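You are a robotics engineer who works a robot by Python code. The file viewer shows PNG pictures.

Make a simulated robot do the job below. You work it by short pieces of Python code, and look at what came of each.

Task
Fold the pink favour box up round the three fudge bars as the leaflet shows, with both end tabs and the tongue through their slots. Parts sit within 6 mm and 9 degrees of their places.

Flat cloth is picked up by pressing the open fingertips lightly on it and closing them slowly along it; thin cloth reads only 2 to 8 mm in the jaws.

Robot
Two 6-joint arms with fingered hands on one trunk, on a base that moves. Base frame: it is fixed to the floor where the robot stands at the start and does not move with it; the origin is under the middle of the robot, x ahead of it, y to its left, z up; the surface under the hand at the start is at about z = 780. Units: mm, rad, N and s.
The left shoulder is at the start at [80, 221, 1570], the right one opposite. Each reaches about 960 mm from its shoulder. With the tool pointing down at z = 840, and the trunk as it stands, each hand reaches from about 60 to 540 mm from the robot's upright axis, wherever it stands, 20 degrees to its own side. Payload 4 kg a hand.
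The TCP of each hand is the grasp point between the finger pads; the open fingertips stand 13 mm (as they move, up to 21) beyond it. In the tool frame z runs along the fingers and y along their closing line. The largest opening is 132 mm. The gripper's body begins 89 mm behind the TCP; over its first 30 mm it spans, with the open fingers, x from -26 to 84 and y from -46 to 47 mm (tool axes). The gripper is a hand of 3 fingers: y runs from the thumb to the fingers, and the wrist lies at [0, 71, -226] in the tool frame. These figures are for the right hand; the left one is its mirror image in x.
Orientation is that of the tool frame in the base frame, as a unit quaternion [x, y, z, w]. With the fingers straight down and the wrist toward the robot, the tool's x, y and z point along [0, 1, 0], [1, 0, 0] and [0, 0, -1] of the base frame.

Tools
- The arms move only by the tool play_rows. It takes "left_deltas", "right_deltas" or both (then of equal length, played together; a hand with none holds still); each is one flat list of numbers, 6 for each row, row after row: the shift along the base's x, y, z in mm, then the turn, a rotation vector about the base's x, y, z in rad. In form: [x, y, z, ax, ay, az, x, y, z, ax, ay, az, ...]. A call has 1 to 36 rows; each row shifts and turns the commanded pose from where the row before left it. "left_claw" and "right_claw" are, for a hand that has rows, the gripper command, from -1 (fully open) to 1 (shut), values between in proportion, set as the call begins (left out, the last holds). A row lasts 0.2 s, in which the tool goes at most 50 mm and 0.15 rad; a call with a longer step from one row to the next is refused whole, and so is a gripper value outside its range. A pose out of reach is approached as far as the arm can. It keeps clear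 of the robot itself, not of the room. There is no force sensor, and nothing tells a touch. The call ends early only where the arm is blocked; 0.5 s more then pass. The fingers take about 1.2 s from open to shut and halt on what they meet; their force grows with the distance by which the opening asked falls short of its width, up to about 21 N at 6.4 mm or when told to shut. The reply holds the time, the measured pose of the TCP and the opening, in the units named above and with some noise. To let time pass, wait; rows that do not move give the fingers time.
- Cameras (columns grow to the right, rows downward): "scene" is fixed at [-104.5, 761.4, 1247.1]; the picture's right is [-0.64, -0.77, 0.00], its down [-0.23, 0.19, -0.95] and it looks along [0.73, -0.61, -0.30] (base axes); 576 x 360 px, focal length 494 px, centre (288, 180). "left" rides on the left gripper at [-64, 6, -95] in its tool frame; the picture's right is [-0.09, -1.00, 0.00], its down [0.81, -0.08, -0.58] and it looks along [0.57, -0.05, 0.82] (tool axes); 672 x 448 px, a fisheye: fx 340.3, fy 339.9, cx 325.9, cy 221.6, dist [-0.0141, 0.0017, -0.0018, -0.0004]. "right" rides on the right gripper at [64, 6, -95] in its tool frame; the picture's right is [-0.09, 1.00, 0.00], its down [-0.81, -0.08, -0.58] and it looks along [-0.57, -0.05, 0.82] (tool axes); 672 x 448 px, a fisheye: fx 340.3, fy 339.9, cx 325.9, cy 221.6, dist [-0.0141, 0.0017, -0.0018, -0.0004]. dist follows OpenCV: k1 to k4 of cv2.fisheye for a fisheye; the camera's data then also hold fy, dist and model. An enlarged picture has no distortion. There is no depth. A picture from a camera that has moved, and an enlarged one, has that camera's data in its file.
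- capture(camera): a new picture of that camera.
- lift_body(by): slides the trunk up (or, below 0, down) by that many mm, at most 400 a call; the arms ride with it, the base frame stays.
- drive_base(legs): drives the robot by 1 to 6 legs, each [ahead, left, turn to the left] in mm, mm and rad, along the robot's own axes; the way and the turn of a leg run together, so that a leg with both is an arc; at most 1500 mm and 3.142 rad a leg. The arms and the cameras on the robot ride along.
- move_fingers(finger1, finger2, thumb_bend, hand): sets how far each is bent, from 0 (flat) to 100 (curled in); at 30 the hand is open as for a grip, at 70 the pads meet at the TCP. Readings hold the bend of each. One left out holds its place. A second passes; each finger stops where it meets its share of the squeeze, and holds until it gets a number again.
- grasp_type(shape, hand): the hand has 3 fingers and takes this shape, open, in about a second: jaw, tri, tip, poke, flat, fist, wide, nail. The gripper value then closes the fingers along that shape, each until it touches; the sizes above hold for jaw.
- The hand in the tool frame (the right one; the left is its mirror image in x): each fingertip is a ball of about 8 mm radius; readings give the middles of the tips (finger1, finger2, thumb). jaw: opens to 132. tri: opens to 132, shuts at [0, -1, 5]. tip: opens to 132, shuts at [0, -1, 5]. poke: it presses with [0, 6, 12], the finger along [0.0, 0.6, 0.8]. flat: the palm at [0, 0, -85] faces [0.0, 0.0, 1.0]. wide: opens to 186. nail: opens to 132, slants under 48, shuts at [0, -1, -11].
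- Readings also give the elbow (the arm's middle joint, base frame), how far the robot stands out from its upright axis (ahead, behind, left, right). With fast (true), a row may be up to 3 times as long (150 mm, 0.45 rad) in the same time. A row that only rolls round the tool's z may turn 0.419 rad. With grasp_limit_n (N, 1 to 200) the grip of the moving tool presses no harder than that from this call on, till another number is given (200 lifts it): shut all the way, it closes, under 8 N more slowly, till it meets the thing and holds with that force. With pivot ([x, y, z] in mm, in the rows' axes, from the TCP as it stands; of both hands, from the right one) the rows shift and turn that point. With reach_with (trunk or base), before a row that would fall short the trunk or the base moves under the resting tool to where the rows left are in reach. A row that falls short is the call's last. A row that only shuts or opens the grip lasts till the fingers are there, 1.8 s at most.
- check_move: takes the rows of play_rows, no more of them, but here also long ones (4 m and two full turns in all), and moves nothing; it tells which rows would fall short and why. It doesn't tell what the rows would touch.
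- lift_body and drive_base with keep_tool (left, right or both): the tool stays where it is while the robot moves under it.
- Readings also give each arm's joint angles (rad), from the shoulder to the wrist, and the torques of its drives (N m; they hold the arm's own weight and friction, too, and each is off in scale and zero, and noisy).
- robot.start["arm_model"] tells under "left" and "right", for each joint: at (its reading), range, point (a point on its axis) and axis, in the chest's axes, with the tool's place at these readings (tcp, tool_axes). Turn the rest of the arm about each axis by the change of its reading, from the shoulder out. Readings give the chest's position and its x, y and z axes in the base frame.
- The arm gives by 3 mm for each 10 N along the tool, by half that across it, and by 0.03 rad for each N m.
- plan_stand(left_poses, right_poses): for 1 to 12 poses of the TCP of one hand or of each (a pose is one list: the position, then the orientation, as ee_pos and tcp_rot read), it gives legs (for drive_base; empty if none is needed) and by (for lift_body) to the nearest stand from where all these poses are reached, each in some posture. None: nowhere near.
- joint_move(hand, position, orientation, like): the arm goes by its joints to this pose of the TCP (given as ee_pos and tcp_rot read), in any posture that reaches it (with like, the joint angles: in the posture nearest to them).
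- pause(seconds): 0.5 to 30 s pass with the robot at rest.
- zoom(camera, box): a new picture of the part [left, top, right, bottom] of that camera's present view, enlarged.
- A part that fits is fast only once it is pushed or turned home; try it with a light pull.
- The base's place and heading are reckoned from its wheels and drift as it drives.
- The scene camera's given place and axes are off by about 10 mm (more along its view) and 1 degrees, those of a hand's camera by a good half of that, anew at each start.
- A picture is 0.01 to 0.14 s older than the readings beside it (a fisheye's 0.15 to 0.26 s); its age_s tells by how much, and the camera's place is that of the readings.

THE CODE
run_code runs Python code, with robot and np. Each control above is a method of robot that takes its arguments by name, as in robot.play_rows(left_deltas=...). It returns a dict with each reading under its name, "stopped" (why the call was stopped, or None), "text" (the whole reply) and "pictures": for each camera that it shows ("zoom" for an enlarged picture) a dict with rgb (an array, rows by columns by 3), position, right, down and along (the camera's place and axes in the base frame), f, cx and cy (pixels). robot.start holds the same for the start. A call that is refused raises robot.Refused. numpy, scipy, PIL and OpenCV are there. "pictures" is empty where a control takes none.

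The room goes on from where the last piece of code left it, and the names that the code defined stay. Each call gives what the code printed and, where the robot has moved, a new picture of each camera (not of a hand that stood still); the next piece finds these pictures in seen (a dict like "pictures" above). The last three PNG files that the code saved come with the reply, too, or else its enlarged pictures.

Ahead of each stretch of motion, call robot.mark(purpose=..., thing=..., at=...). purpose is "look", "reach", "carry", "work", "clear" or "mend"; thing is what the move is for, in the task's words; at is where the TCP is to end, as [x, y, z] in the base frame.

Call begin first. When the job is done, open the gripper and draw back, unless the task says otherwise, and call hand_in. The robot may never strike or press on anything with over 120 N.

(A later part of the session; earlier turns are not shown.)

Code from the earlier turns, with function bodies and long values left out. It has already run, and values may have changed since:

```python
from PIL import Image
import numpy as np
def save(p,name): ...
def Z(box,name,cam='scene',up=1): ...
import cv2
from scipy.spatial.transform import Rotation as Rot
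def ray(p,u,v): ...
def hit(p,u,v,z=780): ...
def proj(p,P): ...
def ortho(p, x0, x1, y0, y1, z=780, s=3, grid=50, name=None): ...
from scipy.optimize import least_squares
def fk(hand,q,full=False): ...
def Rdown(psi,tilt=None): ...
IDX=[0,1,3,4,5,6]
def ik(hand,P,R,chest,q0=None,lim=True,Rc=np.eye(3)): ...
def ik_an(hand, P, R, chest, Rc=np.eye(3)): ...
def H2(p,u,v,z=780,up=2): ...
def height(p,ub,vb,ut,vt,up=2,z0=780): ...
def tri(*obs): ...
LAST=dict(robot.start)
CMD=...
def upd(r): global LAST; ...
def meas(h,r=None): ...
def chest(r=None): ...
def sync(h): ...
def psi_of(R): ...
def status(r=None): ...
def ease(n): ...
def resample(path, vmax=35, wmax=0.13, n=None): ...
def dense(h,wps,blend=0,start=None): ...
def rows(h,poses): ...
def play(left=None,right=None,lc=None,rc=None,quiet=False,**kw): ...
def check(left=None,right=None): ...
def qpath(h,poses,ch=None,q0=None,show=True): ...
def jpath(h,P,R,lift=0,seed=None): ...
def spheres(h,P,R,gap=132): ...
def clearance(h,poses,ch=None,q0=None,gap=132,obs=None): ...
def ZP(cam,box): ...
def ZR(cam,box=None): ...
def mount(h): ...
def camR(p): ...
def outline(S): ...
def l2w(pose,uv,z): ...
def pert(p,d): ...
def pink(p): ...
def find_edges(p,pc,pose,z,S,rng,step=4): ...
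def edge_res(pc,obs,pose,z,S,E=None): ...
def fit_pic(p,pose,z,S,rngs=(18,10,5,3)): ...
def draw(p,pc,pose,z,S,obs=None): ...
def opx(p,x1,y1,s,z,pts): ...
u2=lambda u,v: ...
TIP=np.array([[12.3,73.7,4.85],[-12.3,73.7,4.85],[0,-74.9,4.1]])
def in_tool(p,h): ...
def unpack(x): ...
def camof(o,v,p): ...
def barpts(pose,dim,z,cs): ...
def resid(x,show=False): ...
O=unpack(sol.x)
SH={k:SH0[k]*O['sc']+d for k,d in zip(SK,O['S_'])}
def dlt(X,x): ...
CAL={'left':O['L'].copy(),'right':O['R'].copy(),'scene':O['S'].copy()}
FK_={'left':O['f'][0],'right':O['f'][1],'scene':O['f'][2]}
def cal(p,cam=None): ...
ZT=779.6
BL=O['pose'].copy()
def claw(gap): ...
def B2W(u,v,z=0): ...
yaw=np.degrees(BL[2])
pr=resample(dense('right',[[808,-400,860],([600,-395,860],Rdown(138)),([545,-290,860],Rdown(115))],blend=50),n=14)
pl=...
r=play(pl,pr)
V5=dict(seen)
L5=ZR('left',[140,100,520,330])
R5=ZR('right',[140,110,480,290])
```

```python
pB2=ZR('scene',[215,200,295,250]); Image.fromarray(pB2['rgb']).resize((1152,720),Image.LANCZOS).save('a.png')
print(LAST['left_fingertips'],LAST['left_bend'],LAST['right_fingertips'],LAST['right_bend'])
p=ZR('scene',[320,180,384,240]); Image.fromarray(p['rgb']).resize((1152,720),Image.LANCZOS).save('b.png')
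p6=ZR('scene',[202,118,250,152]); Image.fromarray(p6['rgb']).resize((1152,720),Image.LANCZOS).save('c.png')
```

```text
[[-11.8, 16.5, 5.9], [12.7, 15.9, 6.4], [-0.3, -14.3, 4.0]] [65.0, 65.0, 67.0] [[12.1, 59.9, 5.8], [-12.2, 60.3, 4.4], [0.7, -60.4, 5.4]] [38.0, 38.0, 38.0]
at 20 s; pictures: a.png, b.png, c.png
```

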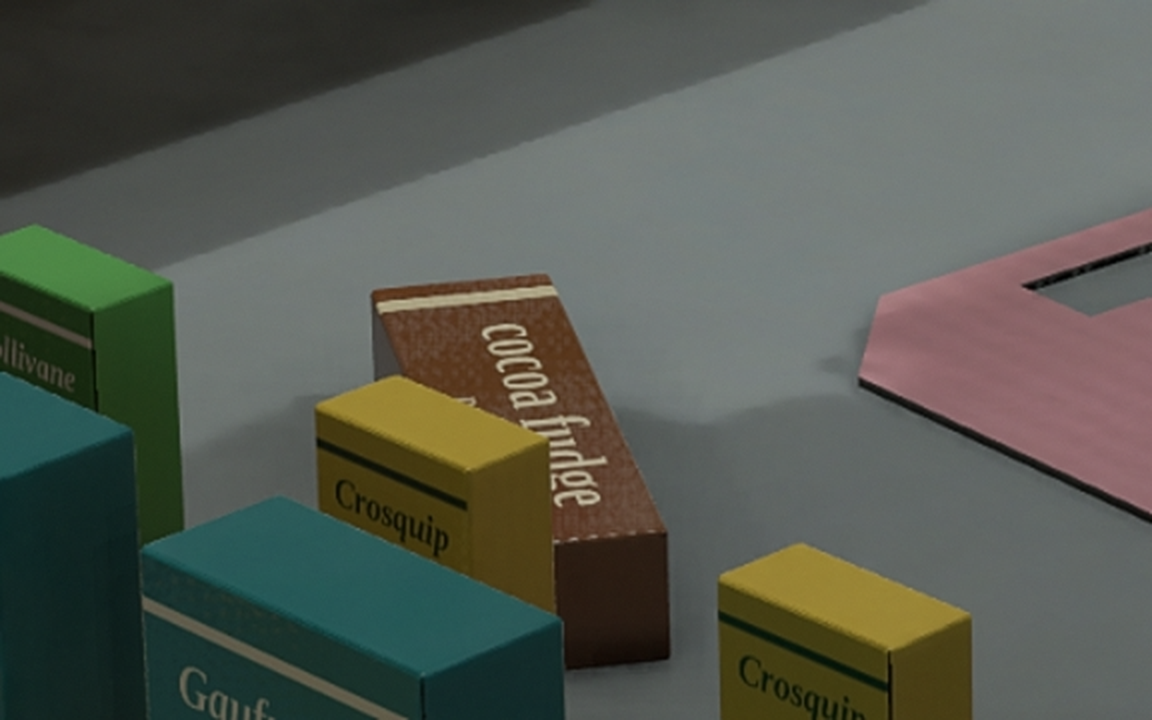

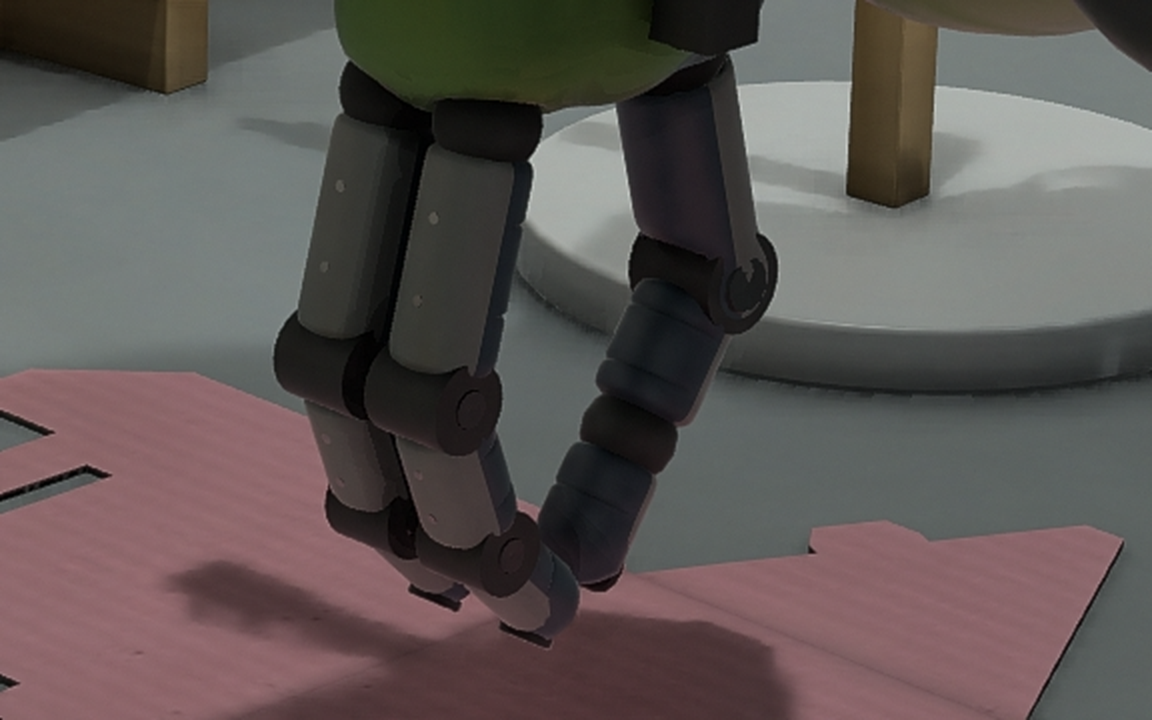

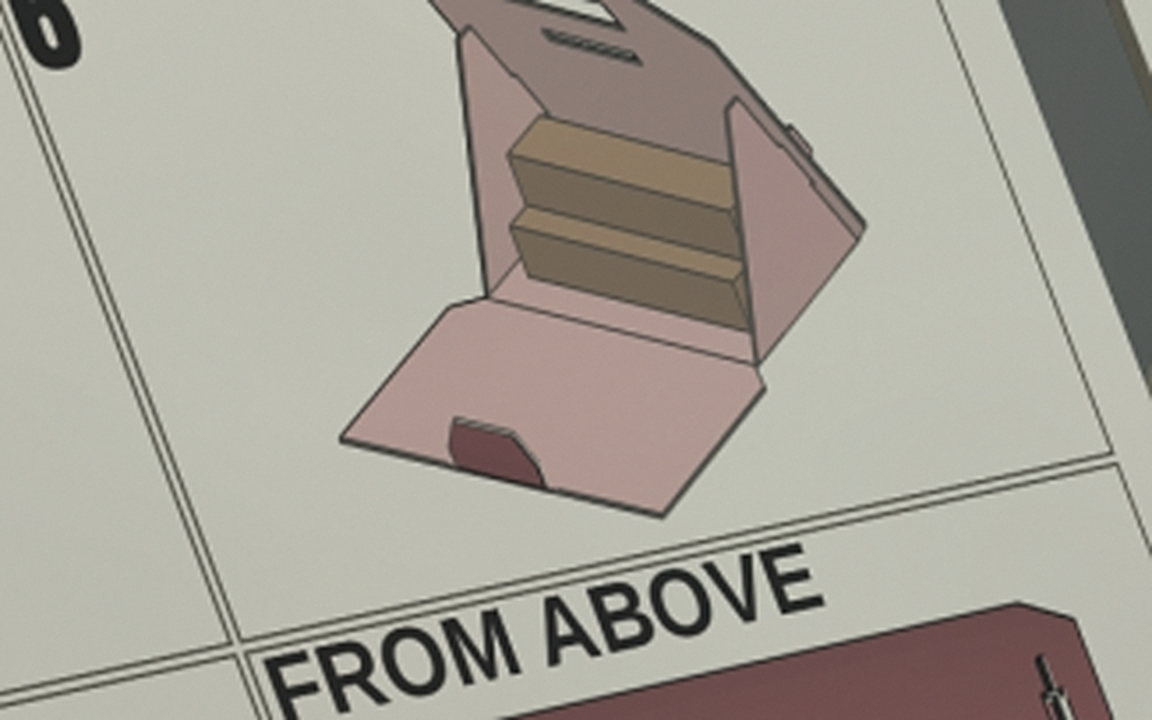

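```python
BAR=O['bar'].copy()
def tool_cam(p,h): 
    q=pert(in_tool(p,h),CAL[h]); q['f']=p['f']*(1+FK_[h]); return q
def bar_in_hand(p,h,cs,uv,x0=None):
    q=tool_cam(p,h)
    def pts(x):
        L=np.array([[c[1]*BAR[1]/2,c[0]*BAR[0]/2,-(c[2]-.5)*BAR[2]] for c in cs]); return Rot.from_rotvec(x[3:]).apply(L)+x[:3]
    s=least_squares(lambda x:np.r_[(proj(q,pts(x))-np.array(uv)).ravel(),x[3:]*3],np.r_[0,0,10,0,0,0.] if x0 is None else x0); print(h,'bar centre in tool',s.x[:3],'rot deg',np.degrees(s.x[3:]),'rms',s.fun.std()); return s.x
# (y sign, x sign, top)
bar_in_hand(R5,'right',[(-1,1,1),(-1,-1,1),(1,-1,1),(1,1,1),(1,1,0),(-1,1,0)],[(63,329),(113,441),(592,405),(611,282),(579,241),(102,283)])
bar_in_hand(V5['left'],'left',[(1,1,1),(-1,1,1),(-1,-1,1),(-1,-1,0),(1,-1,1)],[(168,255),(467,279),(490,213),(470,181),(159,190)])
q=cal(pB2); 
for uv,z in [((371,291),21.3),((547,274),21.3),((667,531),21.3),((669,658),0)]: print(H2(q,*uv,ZT+z))
X=[(-159,76.3,0),(-159,-76.3,0),(-62,-76.3,0),(-50,-65.3,0),(-50,65.3,0),(-62,76.3,0),(50,-65.3,0),(-4.8,65.3,87),(4.8,65.3,87),(-4.8,-65.3,87),(4.8,-65.3,87)]
x=[(341,438),(663,516),(765,388),(757,365),(488,297),(448,307),(859,238),(459,37),(469,26),(728,108),(738,97)]
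f6=dlt(X,x)
for uv,v in [((454,420),14.4),((512,434),-14.4)]:
    w=least_squares(lambda w:f6(np.array([w[0],v,w[1]]))[0]-uv,[-159,20]).x; print('tongue tip',w,'angle',np.degrees(np.arctan2(w[1],-159-w[0])))
for a in (60,70,80,90,100): print(a,f6(np.array([[-159-22*np.cos(np.radians(a)),s*14.4,22*np.sin(np.radians(a))] for s in (1,-1)])).ravel())
```

```text
right bar centre in tool [-0.35  0.58  8.93] rot deg [ 0.32 -0.37 -0.11] rms 0.34644768319403463
left bar centre in tool [1.79 0.37 9.53] rot deg [ 0.99  1.02 -1.6 ] rms 1.969261711628787
[810.53 150.49 800.9 ]
[797.56 124.05 800.9 ]
[701.27 171.3  800.9 ]
[701.63 171.26 779.6 ]
dlt rms 0.7755267279025938
tongue tip [-158.72   20.96] angle 90.76751969728282
tongue tip [-160.32   22.33] angle 86.62556066752849
60 [443.05 439.73 504.19 454.73]
70 [445.49 431.22 506.59 446.24]
80 [448.76 423.88 509.81 438.92]
90 [452.75 417.94 513.75 432.99]
100 [457.33 413.58 518.29 428.63]
at 20 s; pictures: none, as the robot has not moved
```

```python
def arm_spheres(h,P,R,qq,gap):
    c,Rc=chest(); q=np.zeros(7); q[IDX]=qq[:6]; pts=fk(h,q,True)[2]; el=Rc@pts[3]+c; wr=Rc@pts[5]+c
    C,r=spheres(h,P,R,gap); return np.vstack([C,[el+(wr-el)*t for t in np.linspace(0,1,8)]]),np.r_[r,[48]*6,62,65][:len(r)+8]
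def between(pl,pr,gl=132,gr=132):
    n=max(len(pl),len(pr)); pl=list(pl)+[pl[-1]]*(n-len(pl)); pr=list(pr)+[pr[-1]]*(n-len(pr))
    ql=qpath('left',pl,show=False); qr=qpath('right',pr,show=False); out=[]
    for a,b,qa,qb in zip(pl,pr,ql,qr):
        A,ra=arm_spheres('left',*a,qa,gl); B,rb=arm_spheres('right',*b,qb,gr)
        out.append(int((np.linalg.norm(A[:,None]-B[None],axis=2)-ra[:,None]-rb[None]).min()))
    print('   between arms',out)
pl=resample(dense('left',[[610,20,855],([690,110,860],Rdown(130)),([755.7,160.9,850],Rdown(153.9)),[755.7,160.9,825]],blend=30),n=13)
pr=resample(dense('right',[([560,-150,855],Rdown(98)),(B2W(15,0,62),Rdown(90+yaw)),B2W(15,0,38)],blend=30),n=13)
pr=[tuple(CMD['right'])]*2+pr
clearance('left',pl); clearance('right',pr,gap=108); between(pl,pr); check(pl,pr)
```

```text
left qmin [-0.35  0.09  1.22  0.32 -1.41  1.86] qmax [-0.06  0.29  1.56  0.67 -0.88  2.63] maxerr 0.0 last [-0.06  0.29  1.22  0.33 -0.88  2.62  0.  ]
   clear {'shelf': 68, 'rackL': 22, 'small': 22}
right qmin [-0.66 -0.2   1.17 -0.7  -1.95 -2.  ] qmax [ 0.02  0.31  1.9  -0.57 -1.39 -0.99] maxerr 0.0 last [-0.66  0.31  1.17 -0.57 -1.9  -0.99  0.  ]
   clear {'disc': 54}
   between arms [155, 166, 181, 179, 169, 159, 144, 124, 104, 84, 65, 41, 12, 0, 1]
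every row is in reach
left fingertips at the last pose, as now bent (base frame): [[751.0, 178.0, 818.0], [740.0, 156.0, 818.0], [767.0, 157.0, 820.0]]
right fingertips at the last pose, as now bent (base frame): [[586.0, 66.0, 811.0], [610.0, 66.0, 812.0], [599.0, -54.0, 812.0]]
at 20 s; pictures: scene
```

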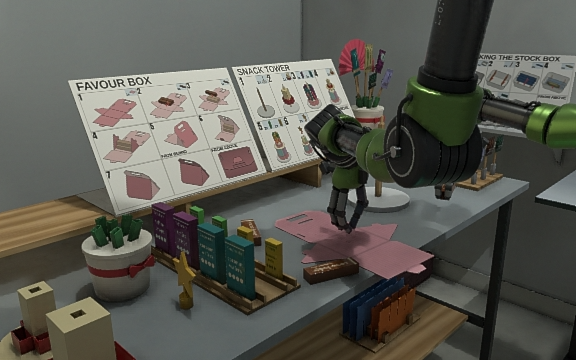

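```python
robot.mark(purpose='mend',thing='slipped fudge bar',at=[755.7,160.9,818])
pl=resample(dense('left',[[612,22,855],([690,110,860],Rdown(130)),([755.7,160.4,850],Rdown(153.8)),[755.7,160.4,820]],blend=30),n=13)
r=play(pl,lc=-1,grasp_limit_n=8)
L6=ZR('left',[130,90,530,310]); save(L6,'a.png')
ortho(cal(L6),690,830,100,220,z=ZT+21.3,s=6,grid=10,name='b.png');
```

```text
t 23.2 stopped None base [131.4, -1.1, 0.002] chest [134.4, 0.2, 1455.8]
left [756.8 162.  819.2] err [ 1.1  1.6 -0.8] roterr [-0.08  0.35 -0.04] psi 153.8 z [-0.01 -0.   -1.  ] gap 131.4 q [-0.059, 0.29, 0.0, 1.213, 0.337, -0.878, 2.609]
right [ 545.  -288.8  859.8] err [ 0.   1.2 -0.2] roterr [ 0.06  0.25 -0.04] psi 115.0 z [-0.  0. -1.] gap 105.9 q [0.019, -0.211, 0.0, 1.909, -0.627, -1.389, -2.007]
at 23 s; pictures: scene, left, a.png, b.png
```

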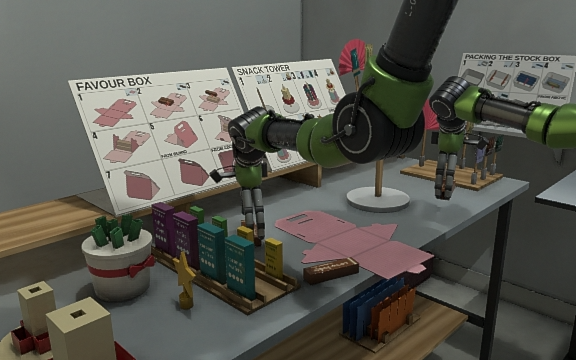

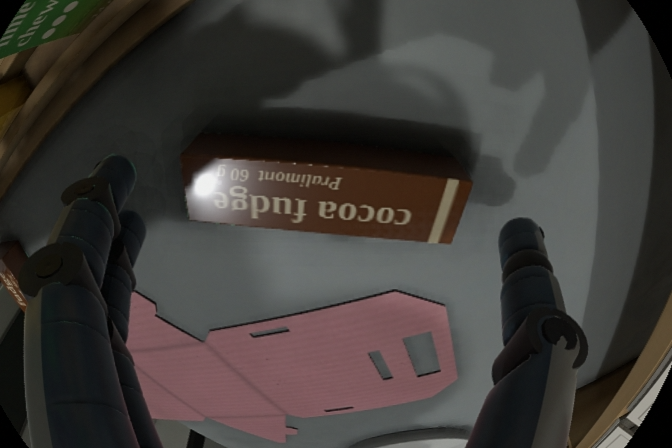

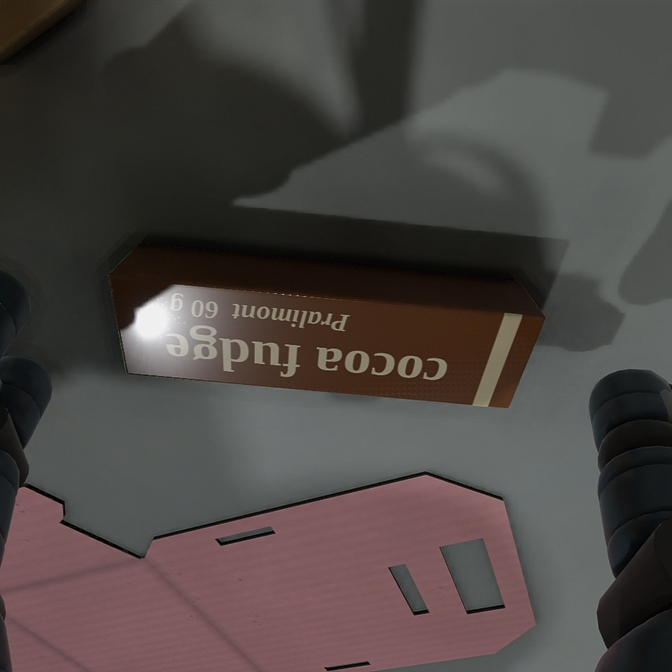

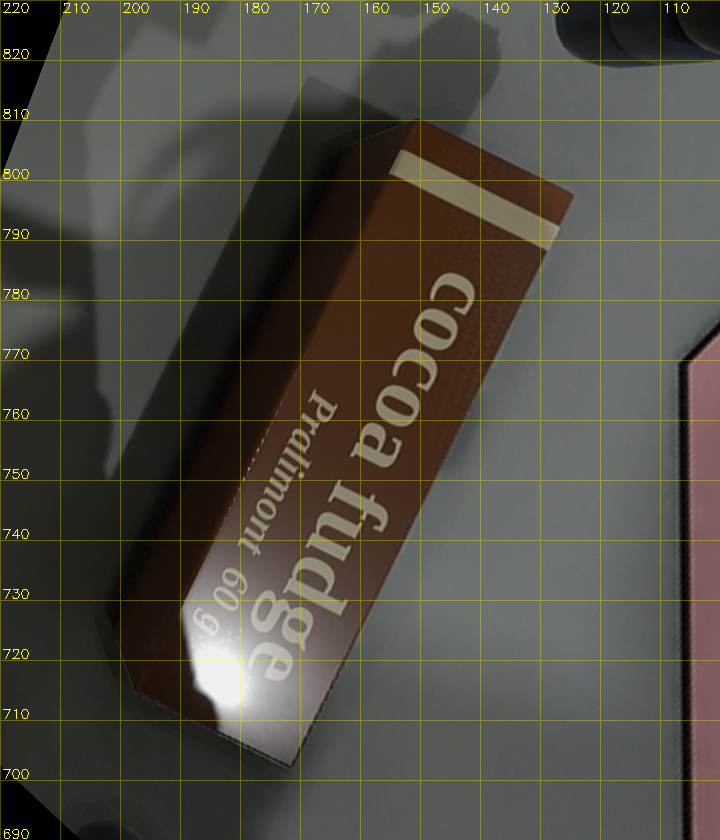

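```python
x=bar_in_hand(L6,'left',[(1,1,1),(-1,1,1),(-1,-1,1),(-1,-1,0),(1,-1,1),(1,-1,0)],[(127,374),(509,408),(545,316),(513,278),(108,273),(143,241)],np.r_[0,0,28,0,0,0.])
p=ZR('left',[85,145,215,270]); q=tool_cam(p,'left'); im=p['rgb'].copy(); im=(255*(im/255.)**0.55).astype(np.uint8)
for X in TIP[:2]*[-1,1,1]:
    c=proj(q,X)[0]; rr=q['f']*7.7/((X-q['position'])@q['along']); cv2.circle(im,(int(c[0]),int(c[1])),int(rr),(0,255,0),1)
save(im,'a.png')
```

```text
left bar centre in tool [ 0.37 -0.32 30.33] rot deg [-0.04  0.82  0.11] rms 1.8465841581901514
at 23 s; pictures: a.png
```

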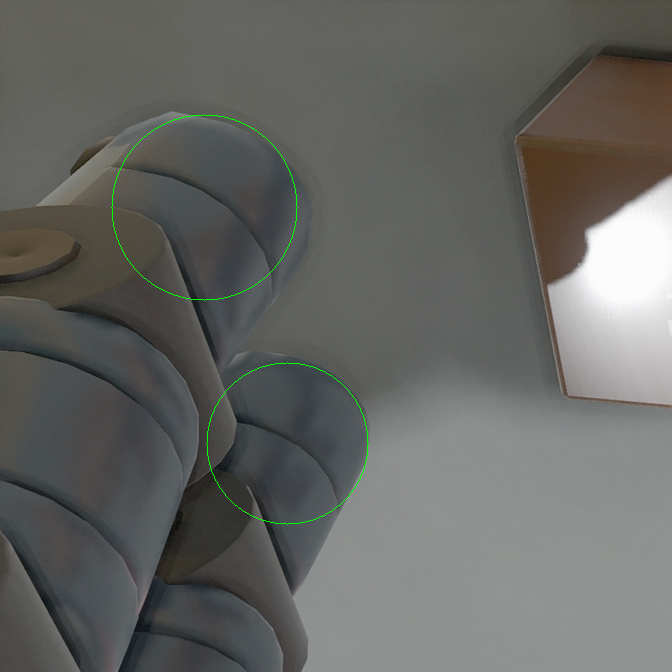

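```python
robot.mark(purpose='mend',thing='slipped fudge bar',at=[755.4,159.7,798])
play(resample(dense('left',[[755.4,159.7,798]]),n=3),quiet=True)
r=play([tuple(CMD['left'])],lc=1,grasp_limit_n=8)
print(r['left_fingertips'],r['left_bend'])
L7=ZR('left',[120,110,530,330]); save((255*(L7['rgb']/255.)**0.6).astype(np.uint8),'a.png')
```

```text
t 26.5 stopped None base [131.4, -1.1, 0.002] chest [135.4, 0.6, 1455.0]
left [756.2 159.8 796.5] err [ 0.8  0.1 -1.5] roterr [-0.08  0.35 -0.04] psi 153.8 z [-0.01 -0.   -1.  ] gap 105.1 q [-0.063, 0.302, 0.0, 1.129, 0.354, -0.81, 2.581]
right [ 545.2 -288.8  859.7] err [ 0.2  1.2 -0.3] roterr [ 0.06  0.25 -0.04] psi 115.0 z [-0.  0. -1.] gap 105.6 q [0.019, -0.211, 0.0, 1.909, -0.627, -1.389, -2.007]
[[-12.7, 59.7, 6.1], [11.7, 59.3, 4.9], [0.1, -60.9, 4.3]] [39.0, 39.0, 38.0]
at 27 s; pictures: scene, left, a.png
```

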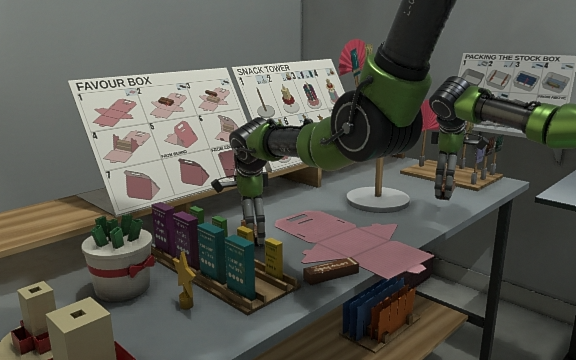

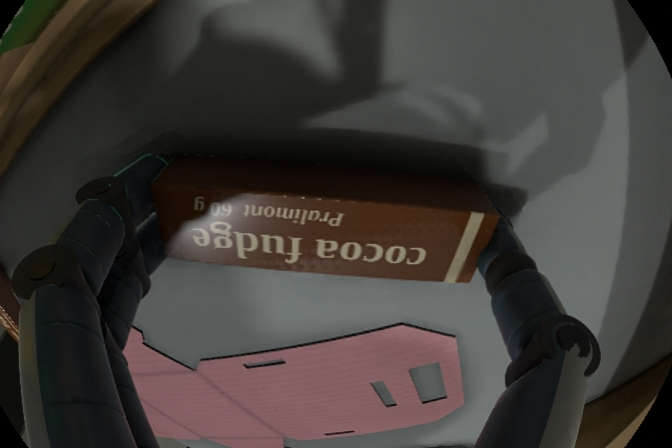

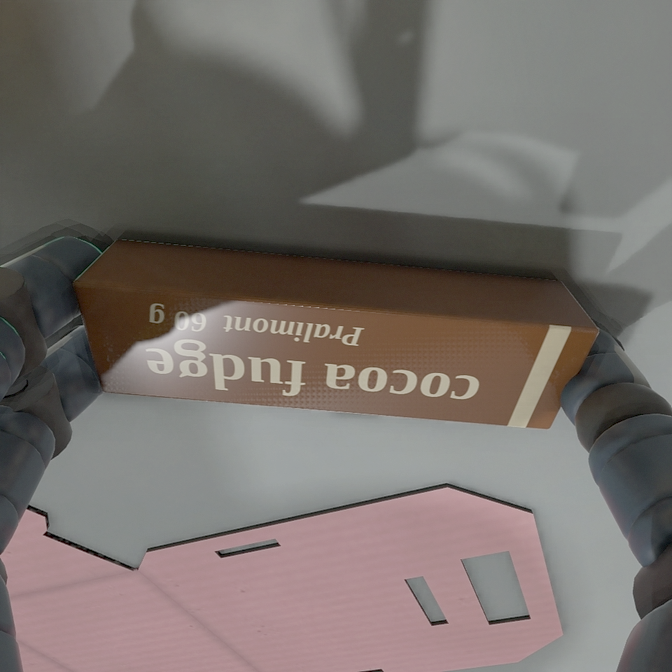

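```python
xB=bar_in_hand(L7,'left',[(1,1,1),(-1,1,1),(-1,-1,1),(-1,-1,0),(1,-1,1),(1,-1,0)],[(105,391),(550,428),(599,329),(553,278),(74,280),(118,238)],np.r_[0,0,8,0,0,0.])
assert abs(xB[0])<1.5
robot.mark(purpose='carry',thing='first fudge bar',at=list(B2W(15.3,0,19.5)))
pl=resample(dense('left',[[755,158,835],([680,80,845],Rdown(122)),(B2W(15.3,-0.8,55),Rdown(90+yaw)),B2W(15.3,-0.8,30)],blend=30),vmax=28,wmax=0.12)
r=play(pl)
L8=ZR('left',[30,30,620,400]); save((255*(L8['rgb']/255.)**0.7).astype(np.uint8),'a.png')
```

```text
left bar centre in tool [-1.01 -0.52  6.05] rot deg [-0.32  0.76  0.08] rms 1.930206684363257
t 29.9 stopped None base [131.4, -1.1, 0.002] chest [134.2, -0.1, 1455.2]
left [596.6   6.3 809.6] err [-0.62  1.3   0.  ] roterr [ 0.11  0.23 -0.08] psi 90.5 z [-0.  0. -1.] gap 105.0 q [-0.36, 0.087, 0.0, 1.45, 0.67, -1.316, 1.84]
right [ 545.1 -289.   859.7] err [ 0.1  1.  -0.3] roterr [ 0.06  0.25 -0.04] psi 115.0 z [-0.  0. -1.] gap 105.6 q [0.019, -0.209, 0.0, 1.908, -0.627, -1.389, -2.007]
at 30 s; pictures: scene, left, a.png
```

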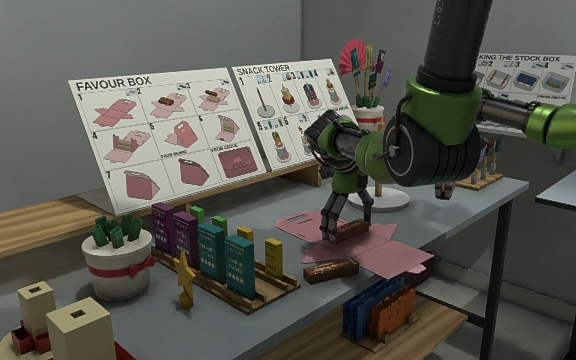

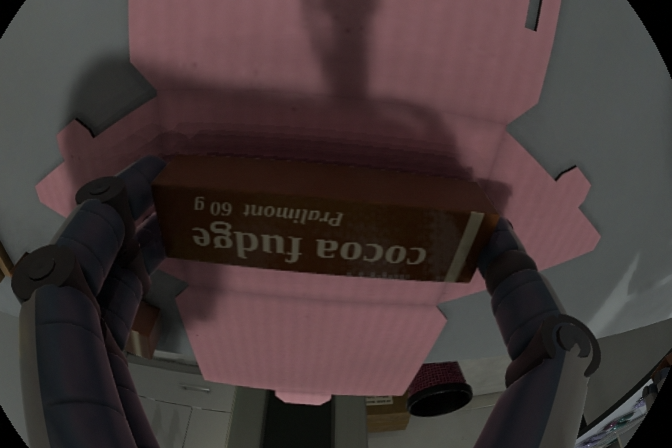

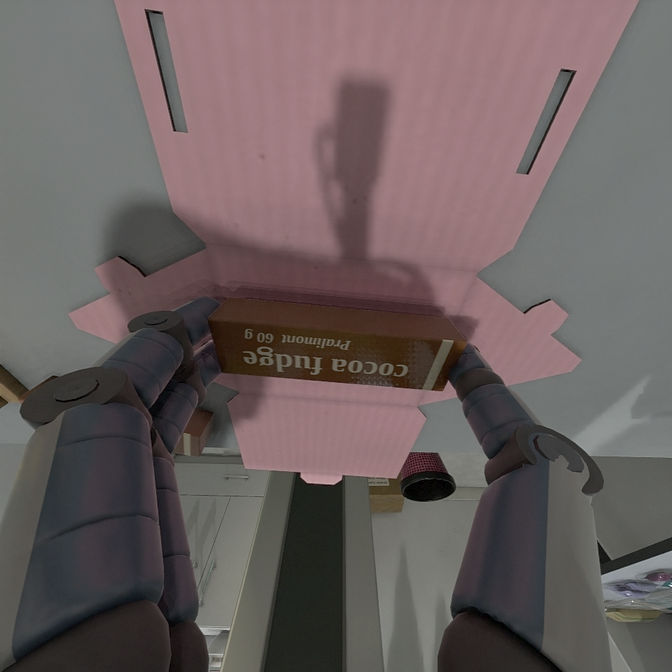

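```python
def tool_from_cam(pc,h):
    q=pert(in_tool(pc,h),CAL[h]); R=camR(pc)@camR(q).T; return pc['position']-R@q['position'],R
def locate(p,h,pose=None,rngs=(8,4,2.5)):
    pose=BL if pose is None else pose
    q=cal(p,h); d,obs,r=fit_pic(q,pose,ZT+1.8,SH,rngs); pc=pert(q,d); P,R=tool_from_cam(pc,h)
    print(h,'n',len(obs),'rms %.2f'%r.std(),'tool by blank',P,'psi %.2f'%psi_of(R),'z',np.round(R[:,2],4).tolist(),' measured',meas(h)[0])
    return P,R,pc,obs
P,R,pc,obs=locate(L8,'left'); print('bar centre',P+R@xB[:3],'want',B2W(15.3,0,1.8+10.65))
P5=locate(V5['left'],'left')
```

```text
left n 208 rms 0.23 tool by blank [595.92   6.01 808.89] psi 90.52 z [-0.0045, 0.0008, -1.0]  measured [596.6   6.3 809.6]
bar centre [596.91   5.5  802.83] want [597.21   5.8  792.05]
left n 169 rms 0.70 tool by blank [768.47 182.77 799.99] psi 155.31 z [0.0016, 0.0014, -1.0]  measured [596.6   6.3 809.6]
at 30 s; pictures: none, as the robot has not moved
```

```python
robot.mark(purpose='carry',thing='first fudge bar',at=list(B2W(15.3,0,19)))
play(resample(dense('left',[CMD['left'][0]+[0.3,0.2,-11.0]]),n=2),quiet=True)
robot.mark(purpose='clear',thing='first fudge bar',at=list(B2W(15.3,0,55)))
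play([tuple(CMD['left'])],lc=claw(124),quiet=True)
robot.mark(purpose='reach',thing='third fudge bar',at=[504.4,149.8,820])
pl=resample(dense('left',[CMD['left'][0]+[0,0,42],([504.4-.3,149.8-1,842],Rdown(75.9)),[504.4-.3,149.8-1,820]],blend=20),vmax=30)
clearance('left',pl,gap=124)
r=play(pl)
L9=ZR('left',[130,90,530,310]); save((255*(L9['rgb']/255.)**0.7).astype(np.uint8),'a.png')
```

```text
left qmin [-0.36 -0.18  1.43  0.66 -1.75  1.39] qmax [-0.01  0.09  1.81  0.7  -1.3   1.86] maxerr 0.0 last [-0.01 -0.18  1.76  0.69 -1.73  1.39  0.  ]
   clear {'rackL': 6, 'small': 14}
t 34.6 stopped None base [131.4, -1.1, 0.002] chest [133.8, 0.3, 1455.2]
left [506.4 151.  817.9] err [ 2.3  2.2 -2.1] roterr [ 0.14  0.21 -0.15] psi 75.7 z [-0.  0. -1.] gap 124.6 q [-0.009, -0.182, 0.0, 1.763, 0.682, -1.735, 1.395]
right [ 545.2 -288.7  859.7] err [ 0.2  1.3 -0.3] roterr [ 0.06  0.25 -0.04] psi 115.0 z [-0.  0. -1.] gap 106.5 q [0.019, -0.209, 0.0, 1.906, -0.627, -1.389, -2.007]
at 35 s; pictures: scene, left, a.png
```

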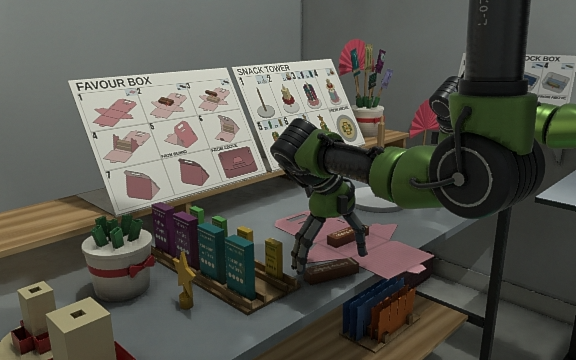

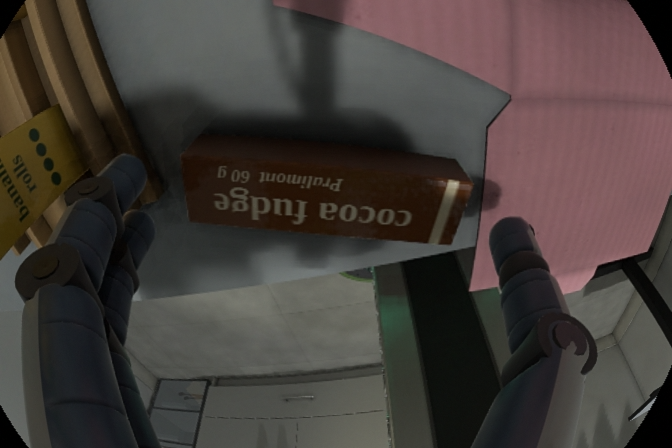

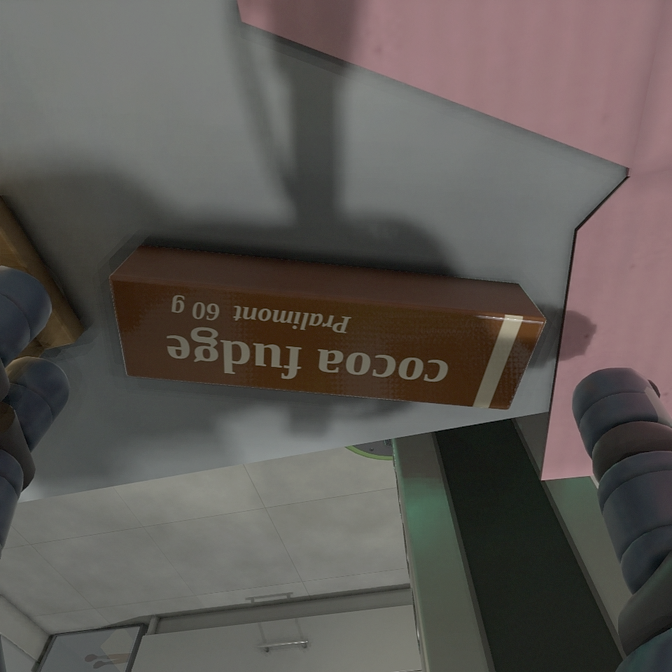

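```python
x=bar_in_hand(L9,'left',[(1,1,1),(-1,1,1),(-1,-1,1),(-1,-1,0),(1,-1,1),(1,-1,0)],[(127,375),(508,409),(546,319),(518,283),(109,276),(146,243)],np.r_[0,0,28,0,0,0.])
P,R=meas('left'); off=R@np.array([x[0]-0.3,x[1],0]); print(off)
tgt=CMD['left'][0]+off; tgt[2]=799.5
play(resample(dense('left',[tgt]),n=3),quiet=True)
r=play([tuple(CMD['left'])],lc=1,grasp_limit_n=8)
L10=ZR('left',[120,110,530,330]); save((255*(L10['rgb']/255.)**0.6).astype(np.uint8),'a.png')
```

```text
left bar centre in tool [ 0.88 -0.53 30.04] rot deg [ 0.85  0.22 -0.07] rms 1.4655382271141728
[-0.7  -0.37  0.  ]
t 37.0 stopped None base [131.4, -1.1, 0.002] chest [133.7, 0.3, 1455.2]
left [504.9 148.9 799.6] err [1.5  0.47 0.1 ] roterr [ 0.37  0.19 -0.04] psi 75.9 z [-0.    0.01 -1.  ] gap 104.1 q [-0.014, -0.18, 0.0, 1.705, 0.677, -1.688, 1.363]
right [ 545.1 -288.8  859.7] err [ 0.1  1.2 -0.3] roterr [ 0.06  0.25 -0.04] psi 115.0 z [-0.  0. -1.] gap 106.5 q [0.019, -0.209, 0.0, 1.906, -0.627, -1.389, -2.007]
at 37 s; pictures: scene, left, a.png
```

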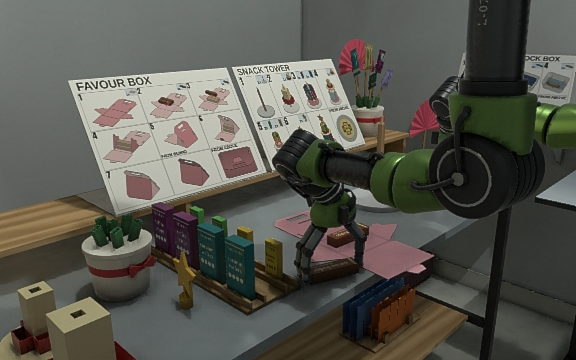

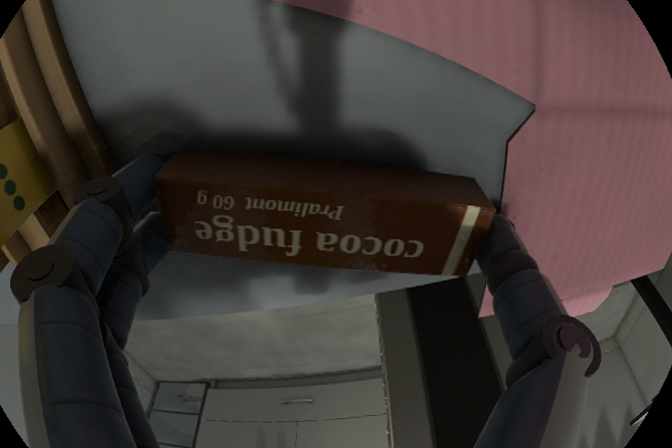

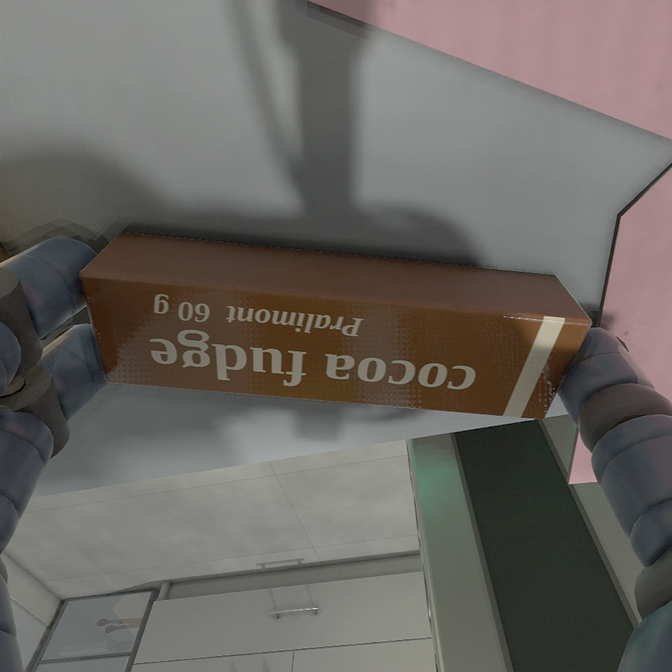

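```python
xA=bar_in_hand(L10,'left',[(1,1,1),(-1,1,1),(-1,-1,1),(-1,-1,0),(1,-1,1),(1,-1,0)],[(108,381),(543,419),(592,321),(555,275),(79,272),(123,232)],np.r_[0,0,8,0,0,0.])
xC=np.r_[-0.35,0.58,8.93,0,0,0]
pl=resample(dense('left',[[500,150,850],([455,235,860],Rdown(85))],blend=25),n=7)
pr=resample(dense('right',[([550,-150,855],Rdown(98)),(B2W(-16.5,-1.5,62),Rdown(90+yaw)),B2W(-16.5,-1.5,36)],blend=30),n=13)
clearance('left',pl,gap=108); clearance('right',pr,gap=108); between(pl,pr,108,108); check(pl,pr)
```

```text
left bar centre in tool [-1.31 -0.11  8.81] rot deg [ 0.61  0.01 -0.12] rms 0.4729760643204302
left qmin [-0.01 -0.31  1.73  0.68 -1.92  1.32] qmax [ 0.32 -0.18  1.98  0.69 -1.7   1.43] maxerr 0.0 last [ 0.32 -0.31  1.98  0.68 -1.92  1.32  0.  ]
   clear {'rackL': 11, 'small': 16, 'big': 26}
right qmin [-0.69 -0.2   1.28 -0.7  -2.   -1.96] qmax [-0.02  0.23  1.89 -0.56 -1.42 -0.98] maxerr 0.0 last [-0.69  0.23  1.28 -0.56 -1.94 -0.98  0.  ]
   clear {'disc': 66}
   between arms [283, 258, 234, 229, 226, 216, 199, 174, 150, 127, 104, 93, 90]
every row is in reach
left fingertips at the last pose, as now bent (base frame): [[473.0, 296.0, 855.0], [449.0, 298.0, 855.0], [450.0, 177.0, 855.0]]
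right fingertips at the last pose, as now bent (base frame): [[554.0, 65.0, 809.0], [578.0, 65.0, 809.0], [567.0, -56.0, 811.0]]
at 37 s; pictures: scene
```

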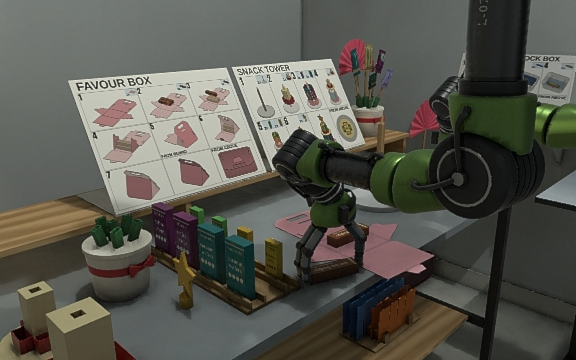

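```python
robot.mark(purpose='carry',thing='second fudge bar',at=list(B2W(-15.3,0,22)))
pr=resample(dense('right',[([550,-150,848],Rdown(99)),(B2W(-16,-1.5,54),Rdown(90+yaw)),B2W(-16,-1.5,47)],blend=30),n=12)
r=play(pl,pr)
R11=ZR('right',[60,60,600,400]); save((255*(R11['rgb']/255.)**0.7).astype(np.uint8),'a.png')
P,R,pc,obs=locate(R11,'right'); print('bar C centre',P+R@xC[:3],'want',B2W(-15.3,0,12.45))
S11=ZR('scene',[300,205,400,270]); Image.fromarray(S11['rgb']).resize((1152,720),Image.LANCZOS).save('b.png')
```

```text
t 40.8 stopped None base [131.4, -1.1, 0.002] chest [133.7, 1.5, 1454.6]
left [455.8 236.6 861.5] err [0.8 1.6 1.5] roterr [ 0.12  0.22 -0.04] psi 85.0 z [-0.  0. -1.] gap 103.5 q [0.325, -0.318, 0.0, 1.998, 0.672, -1.92, 1.316]
right [568.4   4.4 825.2] err [ 2.48  0.4  -1.4 ] roterr [ 0.11  0.   -0.08] psi 90.5 z [-0.  0. -1.] gap 106.5 q [-0.693, 0.216, 0.0, 1.333, -0.569, -1.97, -0.997]
right n 289 rms 0.17 tool by blank [566.01   4.1  825.3 ] psi 90.57 z [0.0006, 0.0019, -1.0]  measured [568.4   4.4 825.2]
bar C centre [566.36   4.7  816.37] want [566.61   5.51 792.05]
at 41 s; pictures: scene, right, left, a.png, b.png
```

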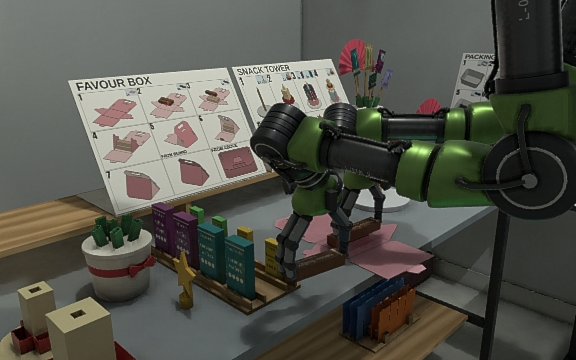

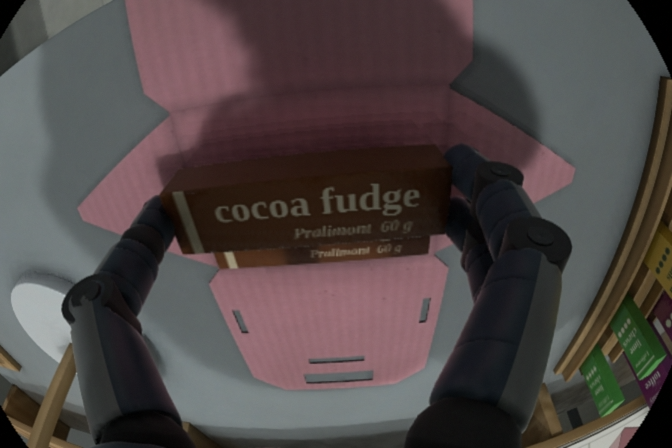

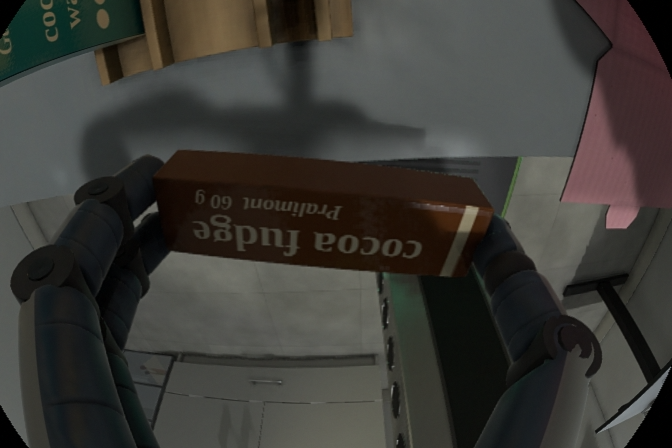

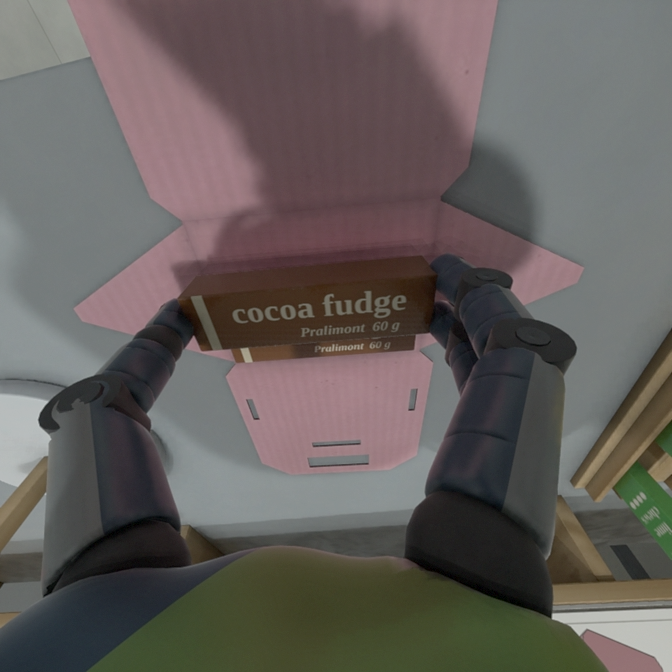

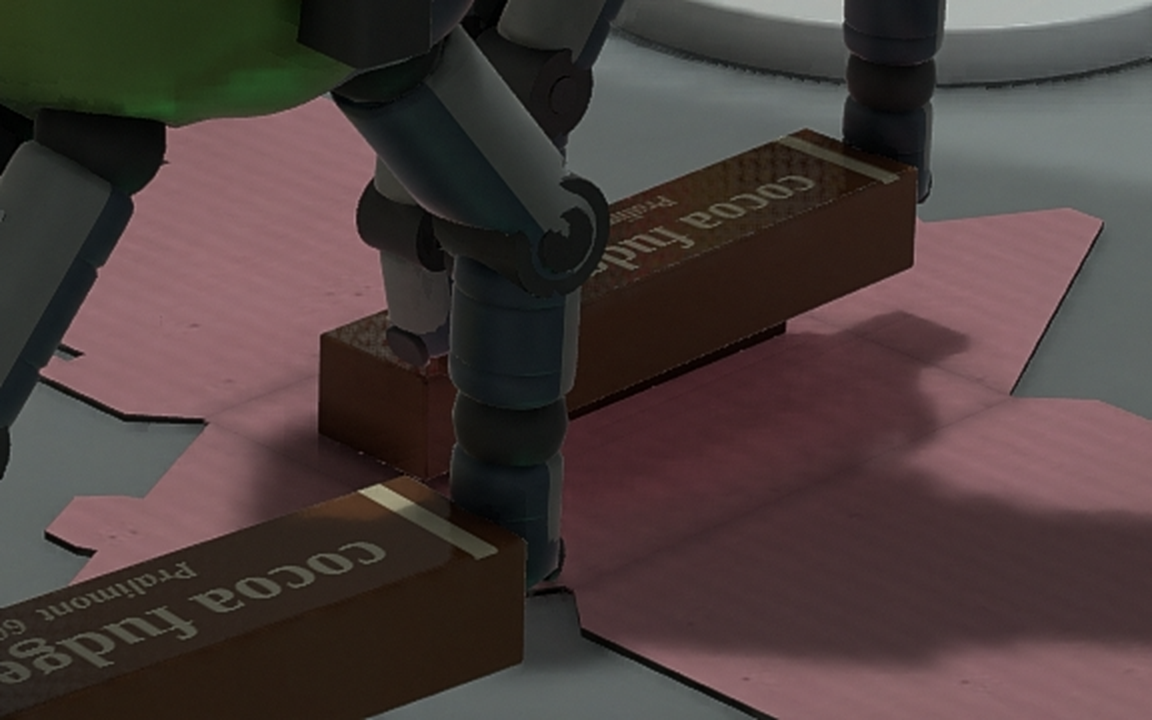

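```python
def W2B(P): 
    d=np.array(P)[...,:2]-BL[:2]; c,s=np.cos(BL[2]),np.sin(BL[2]); return np.stack([c*d[...,0]+s*d[...,1],-s*d[...,0]+c*d[...,1],np.array(P)[...,2]-ZT],-1)
q=cal(S11)
for uv,z in [((321,334),23.1),((318,432),1.8),((428,481),1.8),((786,334),1.8)]: print(W2B(H2(q,*uv,ZT+z)))
print(W2B(hit(pc,235,362,ZT+23.1)),W2B(hit(pc,414,350,ZT+23.1)))
```

```text
[29.93 52.81 23.1 ]
[30.18 52.9   1.8 ]
[-0.04 52.59  1.8 ]
[  0.46 -53.68   1.8 ]
[ 29.84 -53.96  23.1 ] [30.15 54.44 23.1 ]
at 41 s; pictures: none, as the robot has not moved
```

```python
robot.mark(purpose='carry',thing='second fudge bar',at=list(B2W(-15.8,0,21.4)))
play(right=resample(dense('right',[CMD['right'][0]+[-0.3,1.5,-24.5]]),n=4),quiet=True); print(meas('right')[0])
robot.mark(purpose='clear',thing='second fudge bar',at=list(B2W(-20,0,55)))
play(right=[tuple(CMD['right'])],rc=claw(122),quiet=True)
def Rw(*rv): return Rot.from_rotvec(np.radians(rv)).as_matrix()
def hold_pose(h,u,v,tilt,z,gap=70,psi=90):
    R=Rw(0,-tilt,0)@Rdown(psi); g=gap/2+8
    f=[np.array([s*12.3,g,5.5]) for s in (1,-1)]; f=min(f,key=lambda a:(R@a)[2]); t=np.array([0,-g,4.2])
    d=R@(f-t); ax=np.cross(d,[0,0,1.]); ax/=np.linalg.norm(ax)
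    R=Rot.from_rotvec(-ax*np.arcsin(d[2]/np.linalg.norm(d))).as_matrix()@R; R=Rw(0,0,np.degrees(BL[2]))@R
    return B2W(u,v,z)-R@((f+t)/2),R
PH,RH=hold_pose('right',-92,-20,30,9.8+14); print(PH,RH, RH@[12.3,43,5.5],RH@[0,-43,4.2])
pr=resample(dense('right',[CMD['right'][0]+[-2,0,32],(PH+[5,0,22],RH),PH],blend=15),vmax=28)
pl=resample(dense('left',[([540,110,865],Rdown(90)),(B2W(-1.3,-1,66),Rdown(90+yaw)),B2W(-1.3,-1,52)],blend=25),vmax=30)
pl=[tuple(CMD['left'])]*4+pl
clearance('left',pl,gap=108); clearance('right',pr,gap=122); between(pl,pr,108,122); check(pl,pr)
```

```text
[566.6   5.3 802.5]
[493.08 -15.78 810.62] [[-0.87 -0.01  0.49]
 [ 0.03  1.    0.08]
 [-0.49  0.08 -0.87]] [-8.4  43.68 -7.22] [  2.45 -42.53  -7.22]
left qmin [-0.38 -0.31  1.56  0.65 -1.91  1.32] qmax [ 0.32  0.05  1.99  0.71 -1.36  1.91] maxerr 0.0 last [-0.38  0.05  1.56  0.66 -1.36  1.9   0.  ]
   clear {'rackL': 41, 'small': 16, 'big': 26}
right qmin [-0.98 -0.18  1.26 -0.72 -1.97 -0.99] qmax [-0.69  0.23  1.71 -0.56 -1.78 -0.44] maxerr 0.0 last [-0.98 -0.17  1.66 -0.71 -1.78 -0.44  0.  ]
   clear {}
   between arms [86, 90, 83, 80, 78, 80, 63, 42, 26, 24, 35, 43, 31, 19, 13, 10]
every row is in reach
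left fingertips at the last pose, as now bent (base frame): [[593.0, 66.0, 826.0], [569.0, 66.0, 826.0], [582.0, -54.0, 827.0]]
right fingertips at the last pose, as now bent (base frame): [[486.0, 54.0, 804.0], [507.0, 53.0, 816.0], [497.0, -85.0, 800.0]]
at 43 s; pictures: scene, right
```

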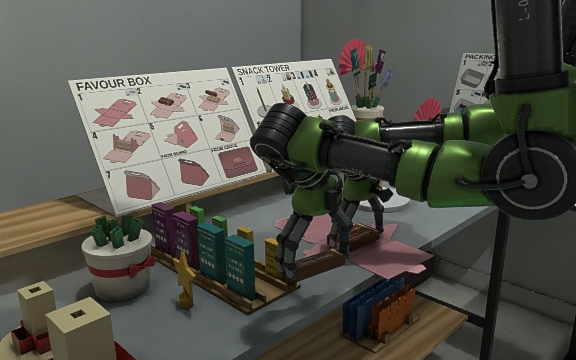

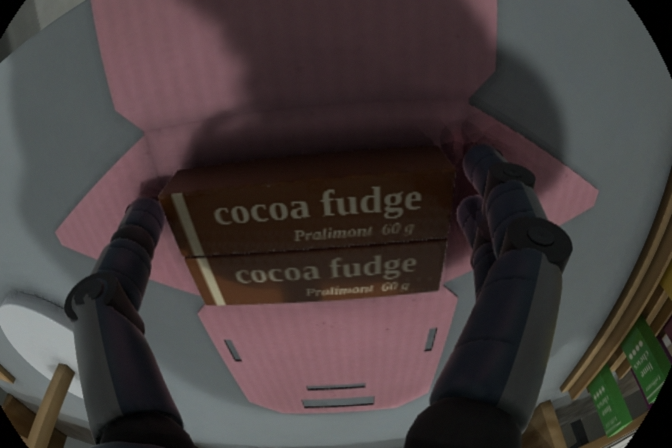

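```python
PH2=PH+[-10,-65,25]
pr=resample(dense('right',[CMD['right'][0]+[-2,0,32],(PH2,RH)],blend=15),vmax=28)
clearance('right',pr,gap=122); between(pl,pr,108,122)
robot.mark(purpose='carry',thing='third fudge bar',at=list(B2W(-1.3,0,42.6)))
r=play(pl,pr)
L12=ZR('left',[60,60,600,400]); save((255*(L12['rgb']/255.)**0.7).astype(np.uint8),'a.png')
P,R,pc,obs=locate(L12,'left'); print('bar A centre',W2B(P+R@xA[:3]))
```

```text
right qmin [-0.87 -0.34  1.26 -0.74 -1.97 -0.99] qmax [-0.69  0.23  1.87 -0.56 -1.74 -0.55] maxerr 0.0 last [-0.87 -0.34  1.87 -0.74 -1.74 -0.55  0.  ]
   clear {}
   between arms [86, 91, 94, 102, 112, 123, 117, 99, 79, 63, 51, 46, 52, 65, 63, 62]
t 47.7 stopped None base [131.4, -1.1, 0.002] chest [133.8, -0.2, 1455.8]
left [581.1   6.  831.7] err [0.48 1.36 0.1 ] roterr [0.23 0.23 0.15] psi 90.7 z [-0.  0. -1.] gap 104.7 q [-0.377, 0.04, 0.0, 1.573, 0.651, -1.361, 1.901]
right [483.7 -79.8 835.5] err [ 0.62  0.98 -0.12] roterr [-0.11  0.09  0.24] psi 90.7 z [ 0.49  0.08 -0.87] gap 124.2 q [-0.88, -0.339, 0.0, 1.869, -0.742, -1.747, -0.546]
left n 167 rms 0.25 tool by blank [579.78   5.74 830.99] psi 90.58 z [-0.0004, 0.003, -1.0]  measured [581.1   6.  831.7]
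bar A centre [-0.82  0.03 42.58]
at 48 s; pictures: scene, right, left, a.png
```

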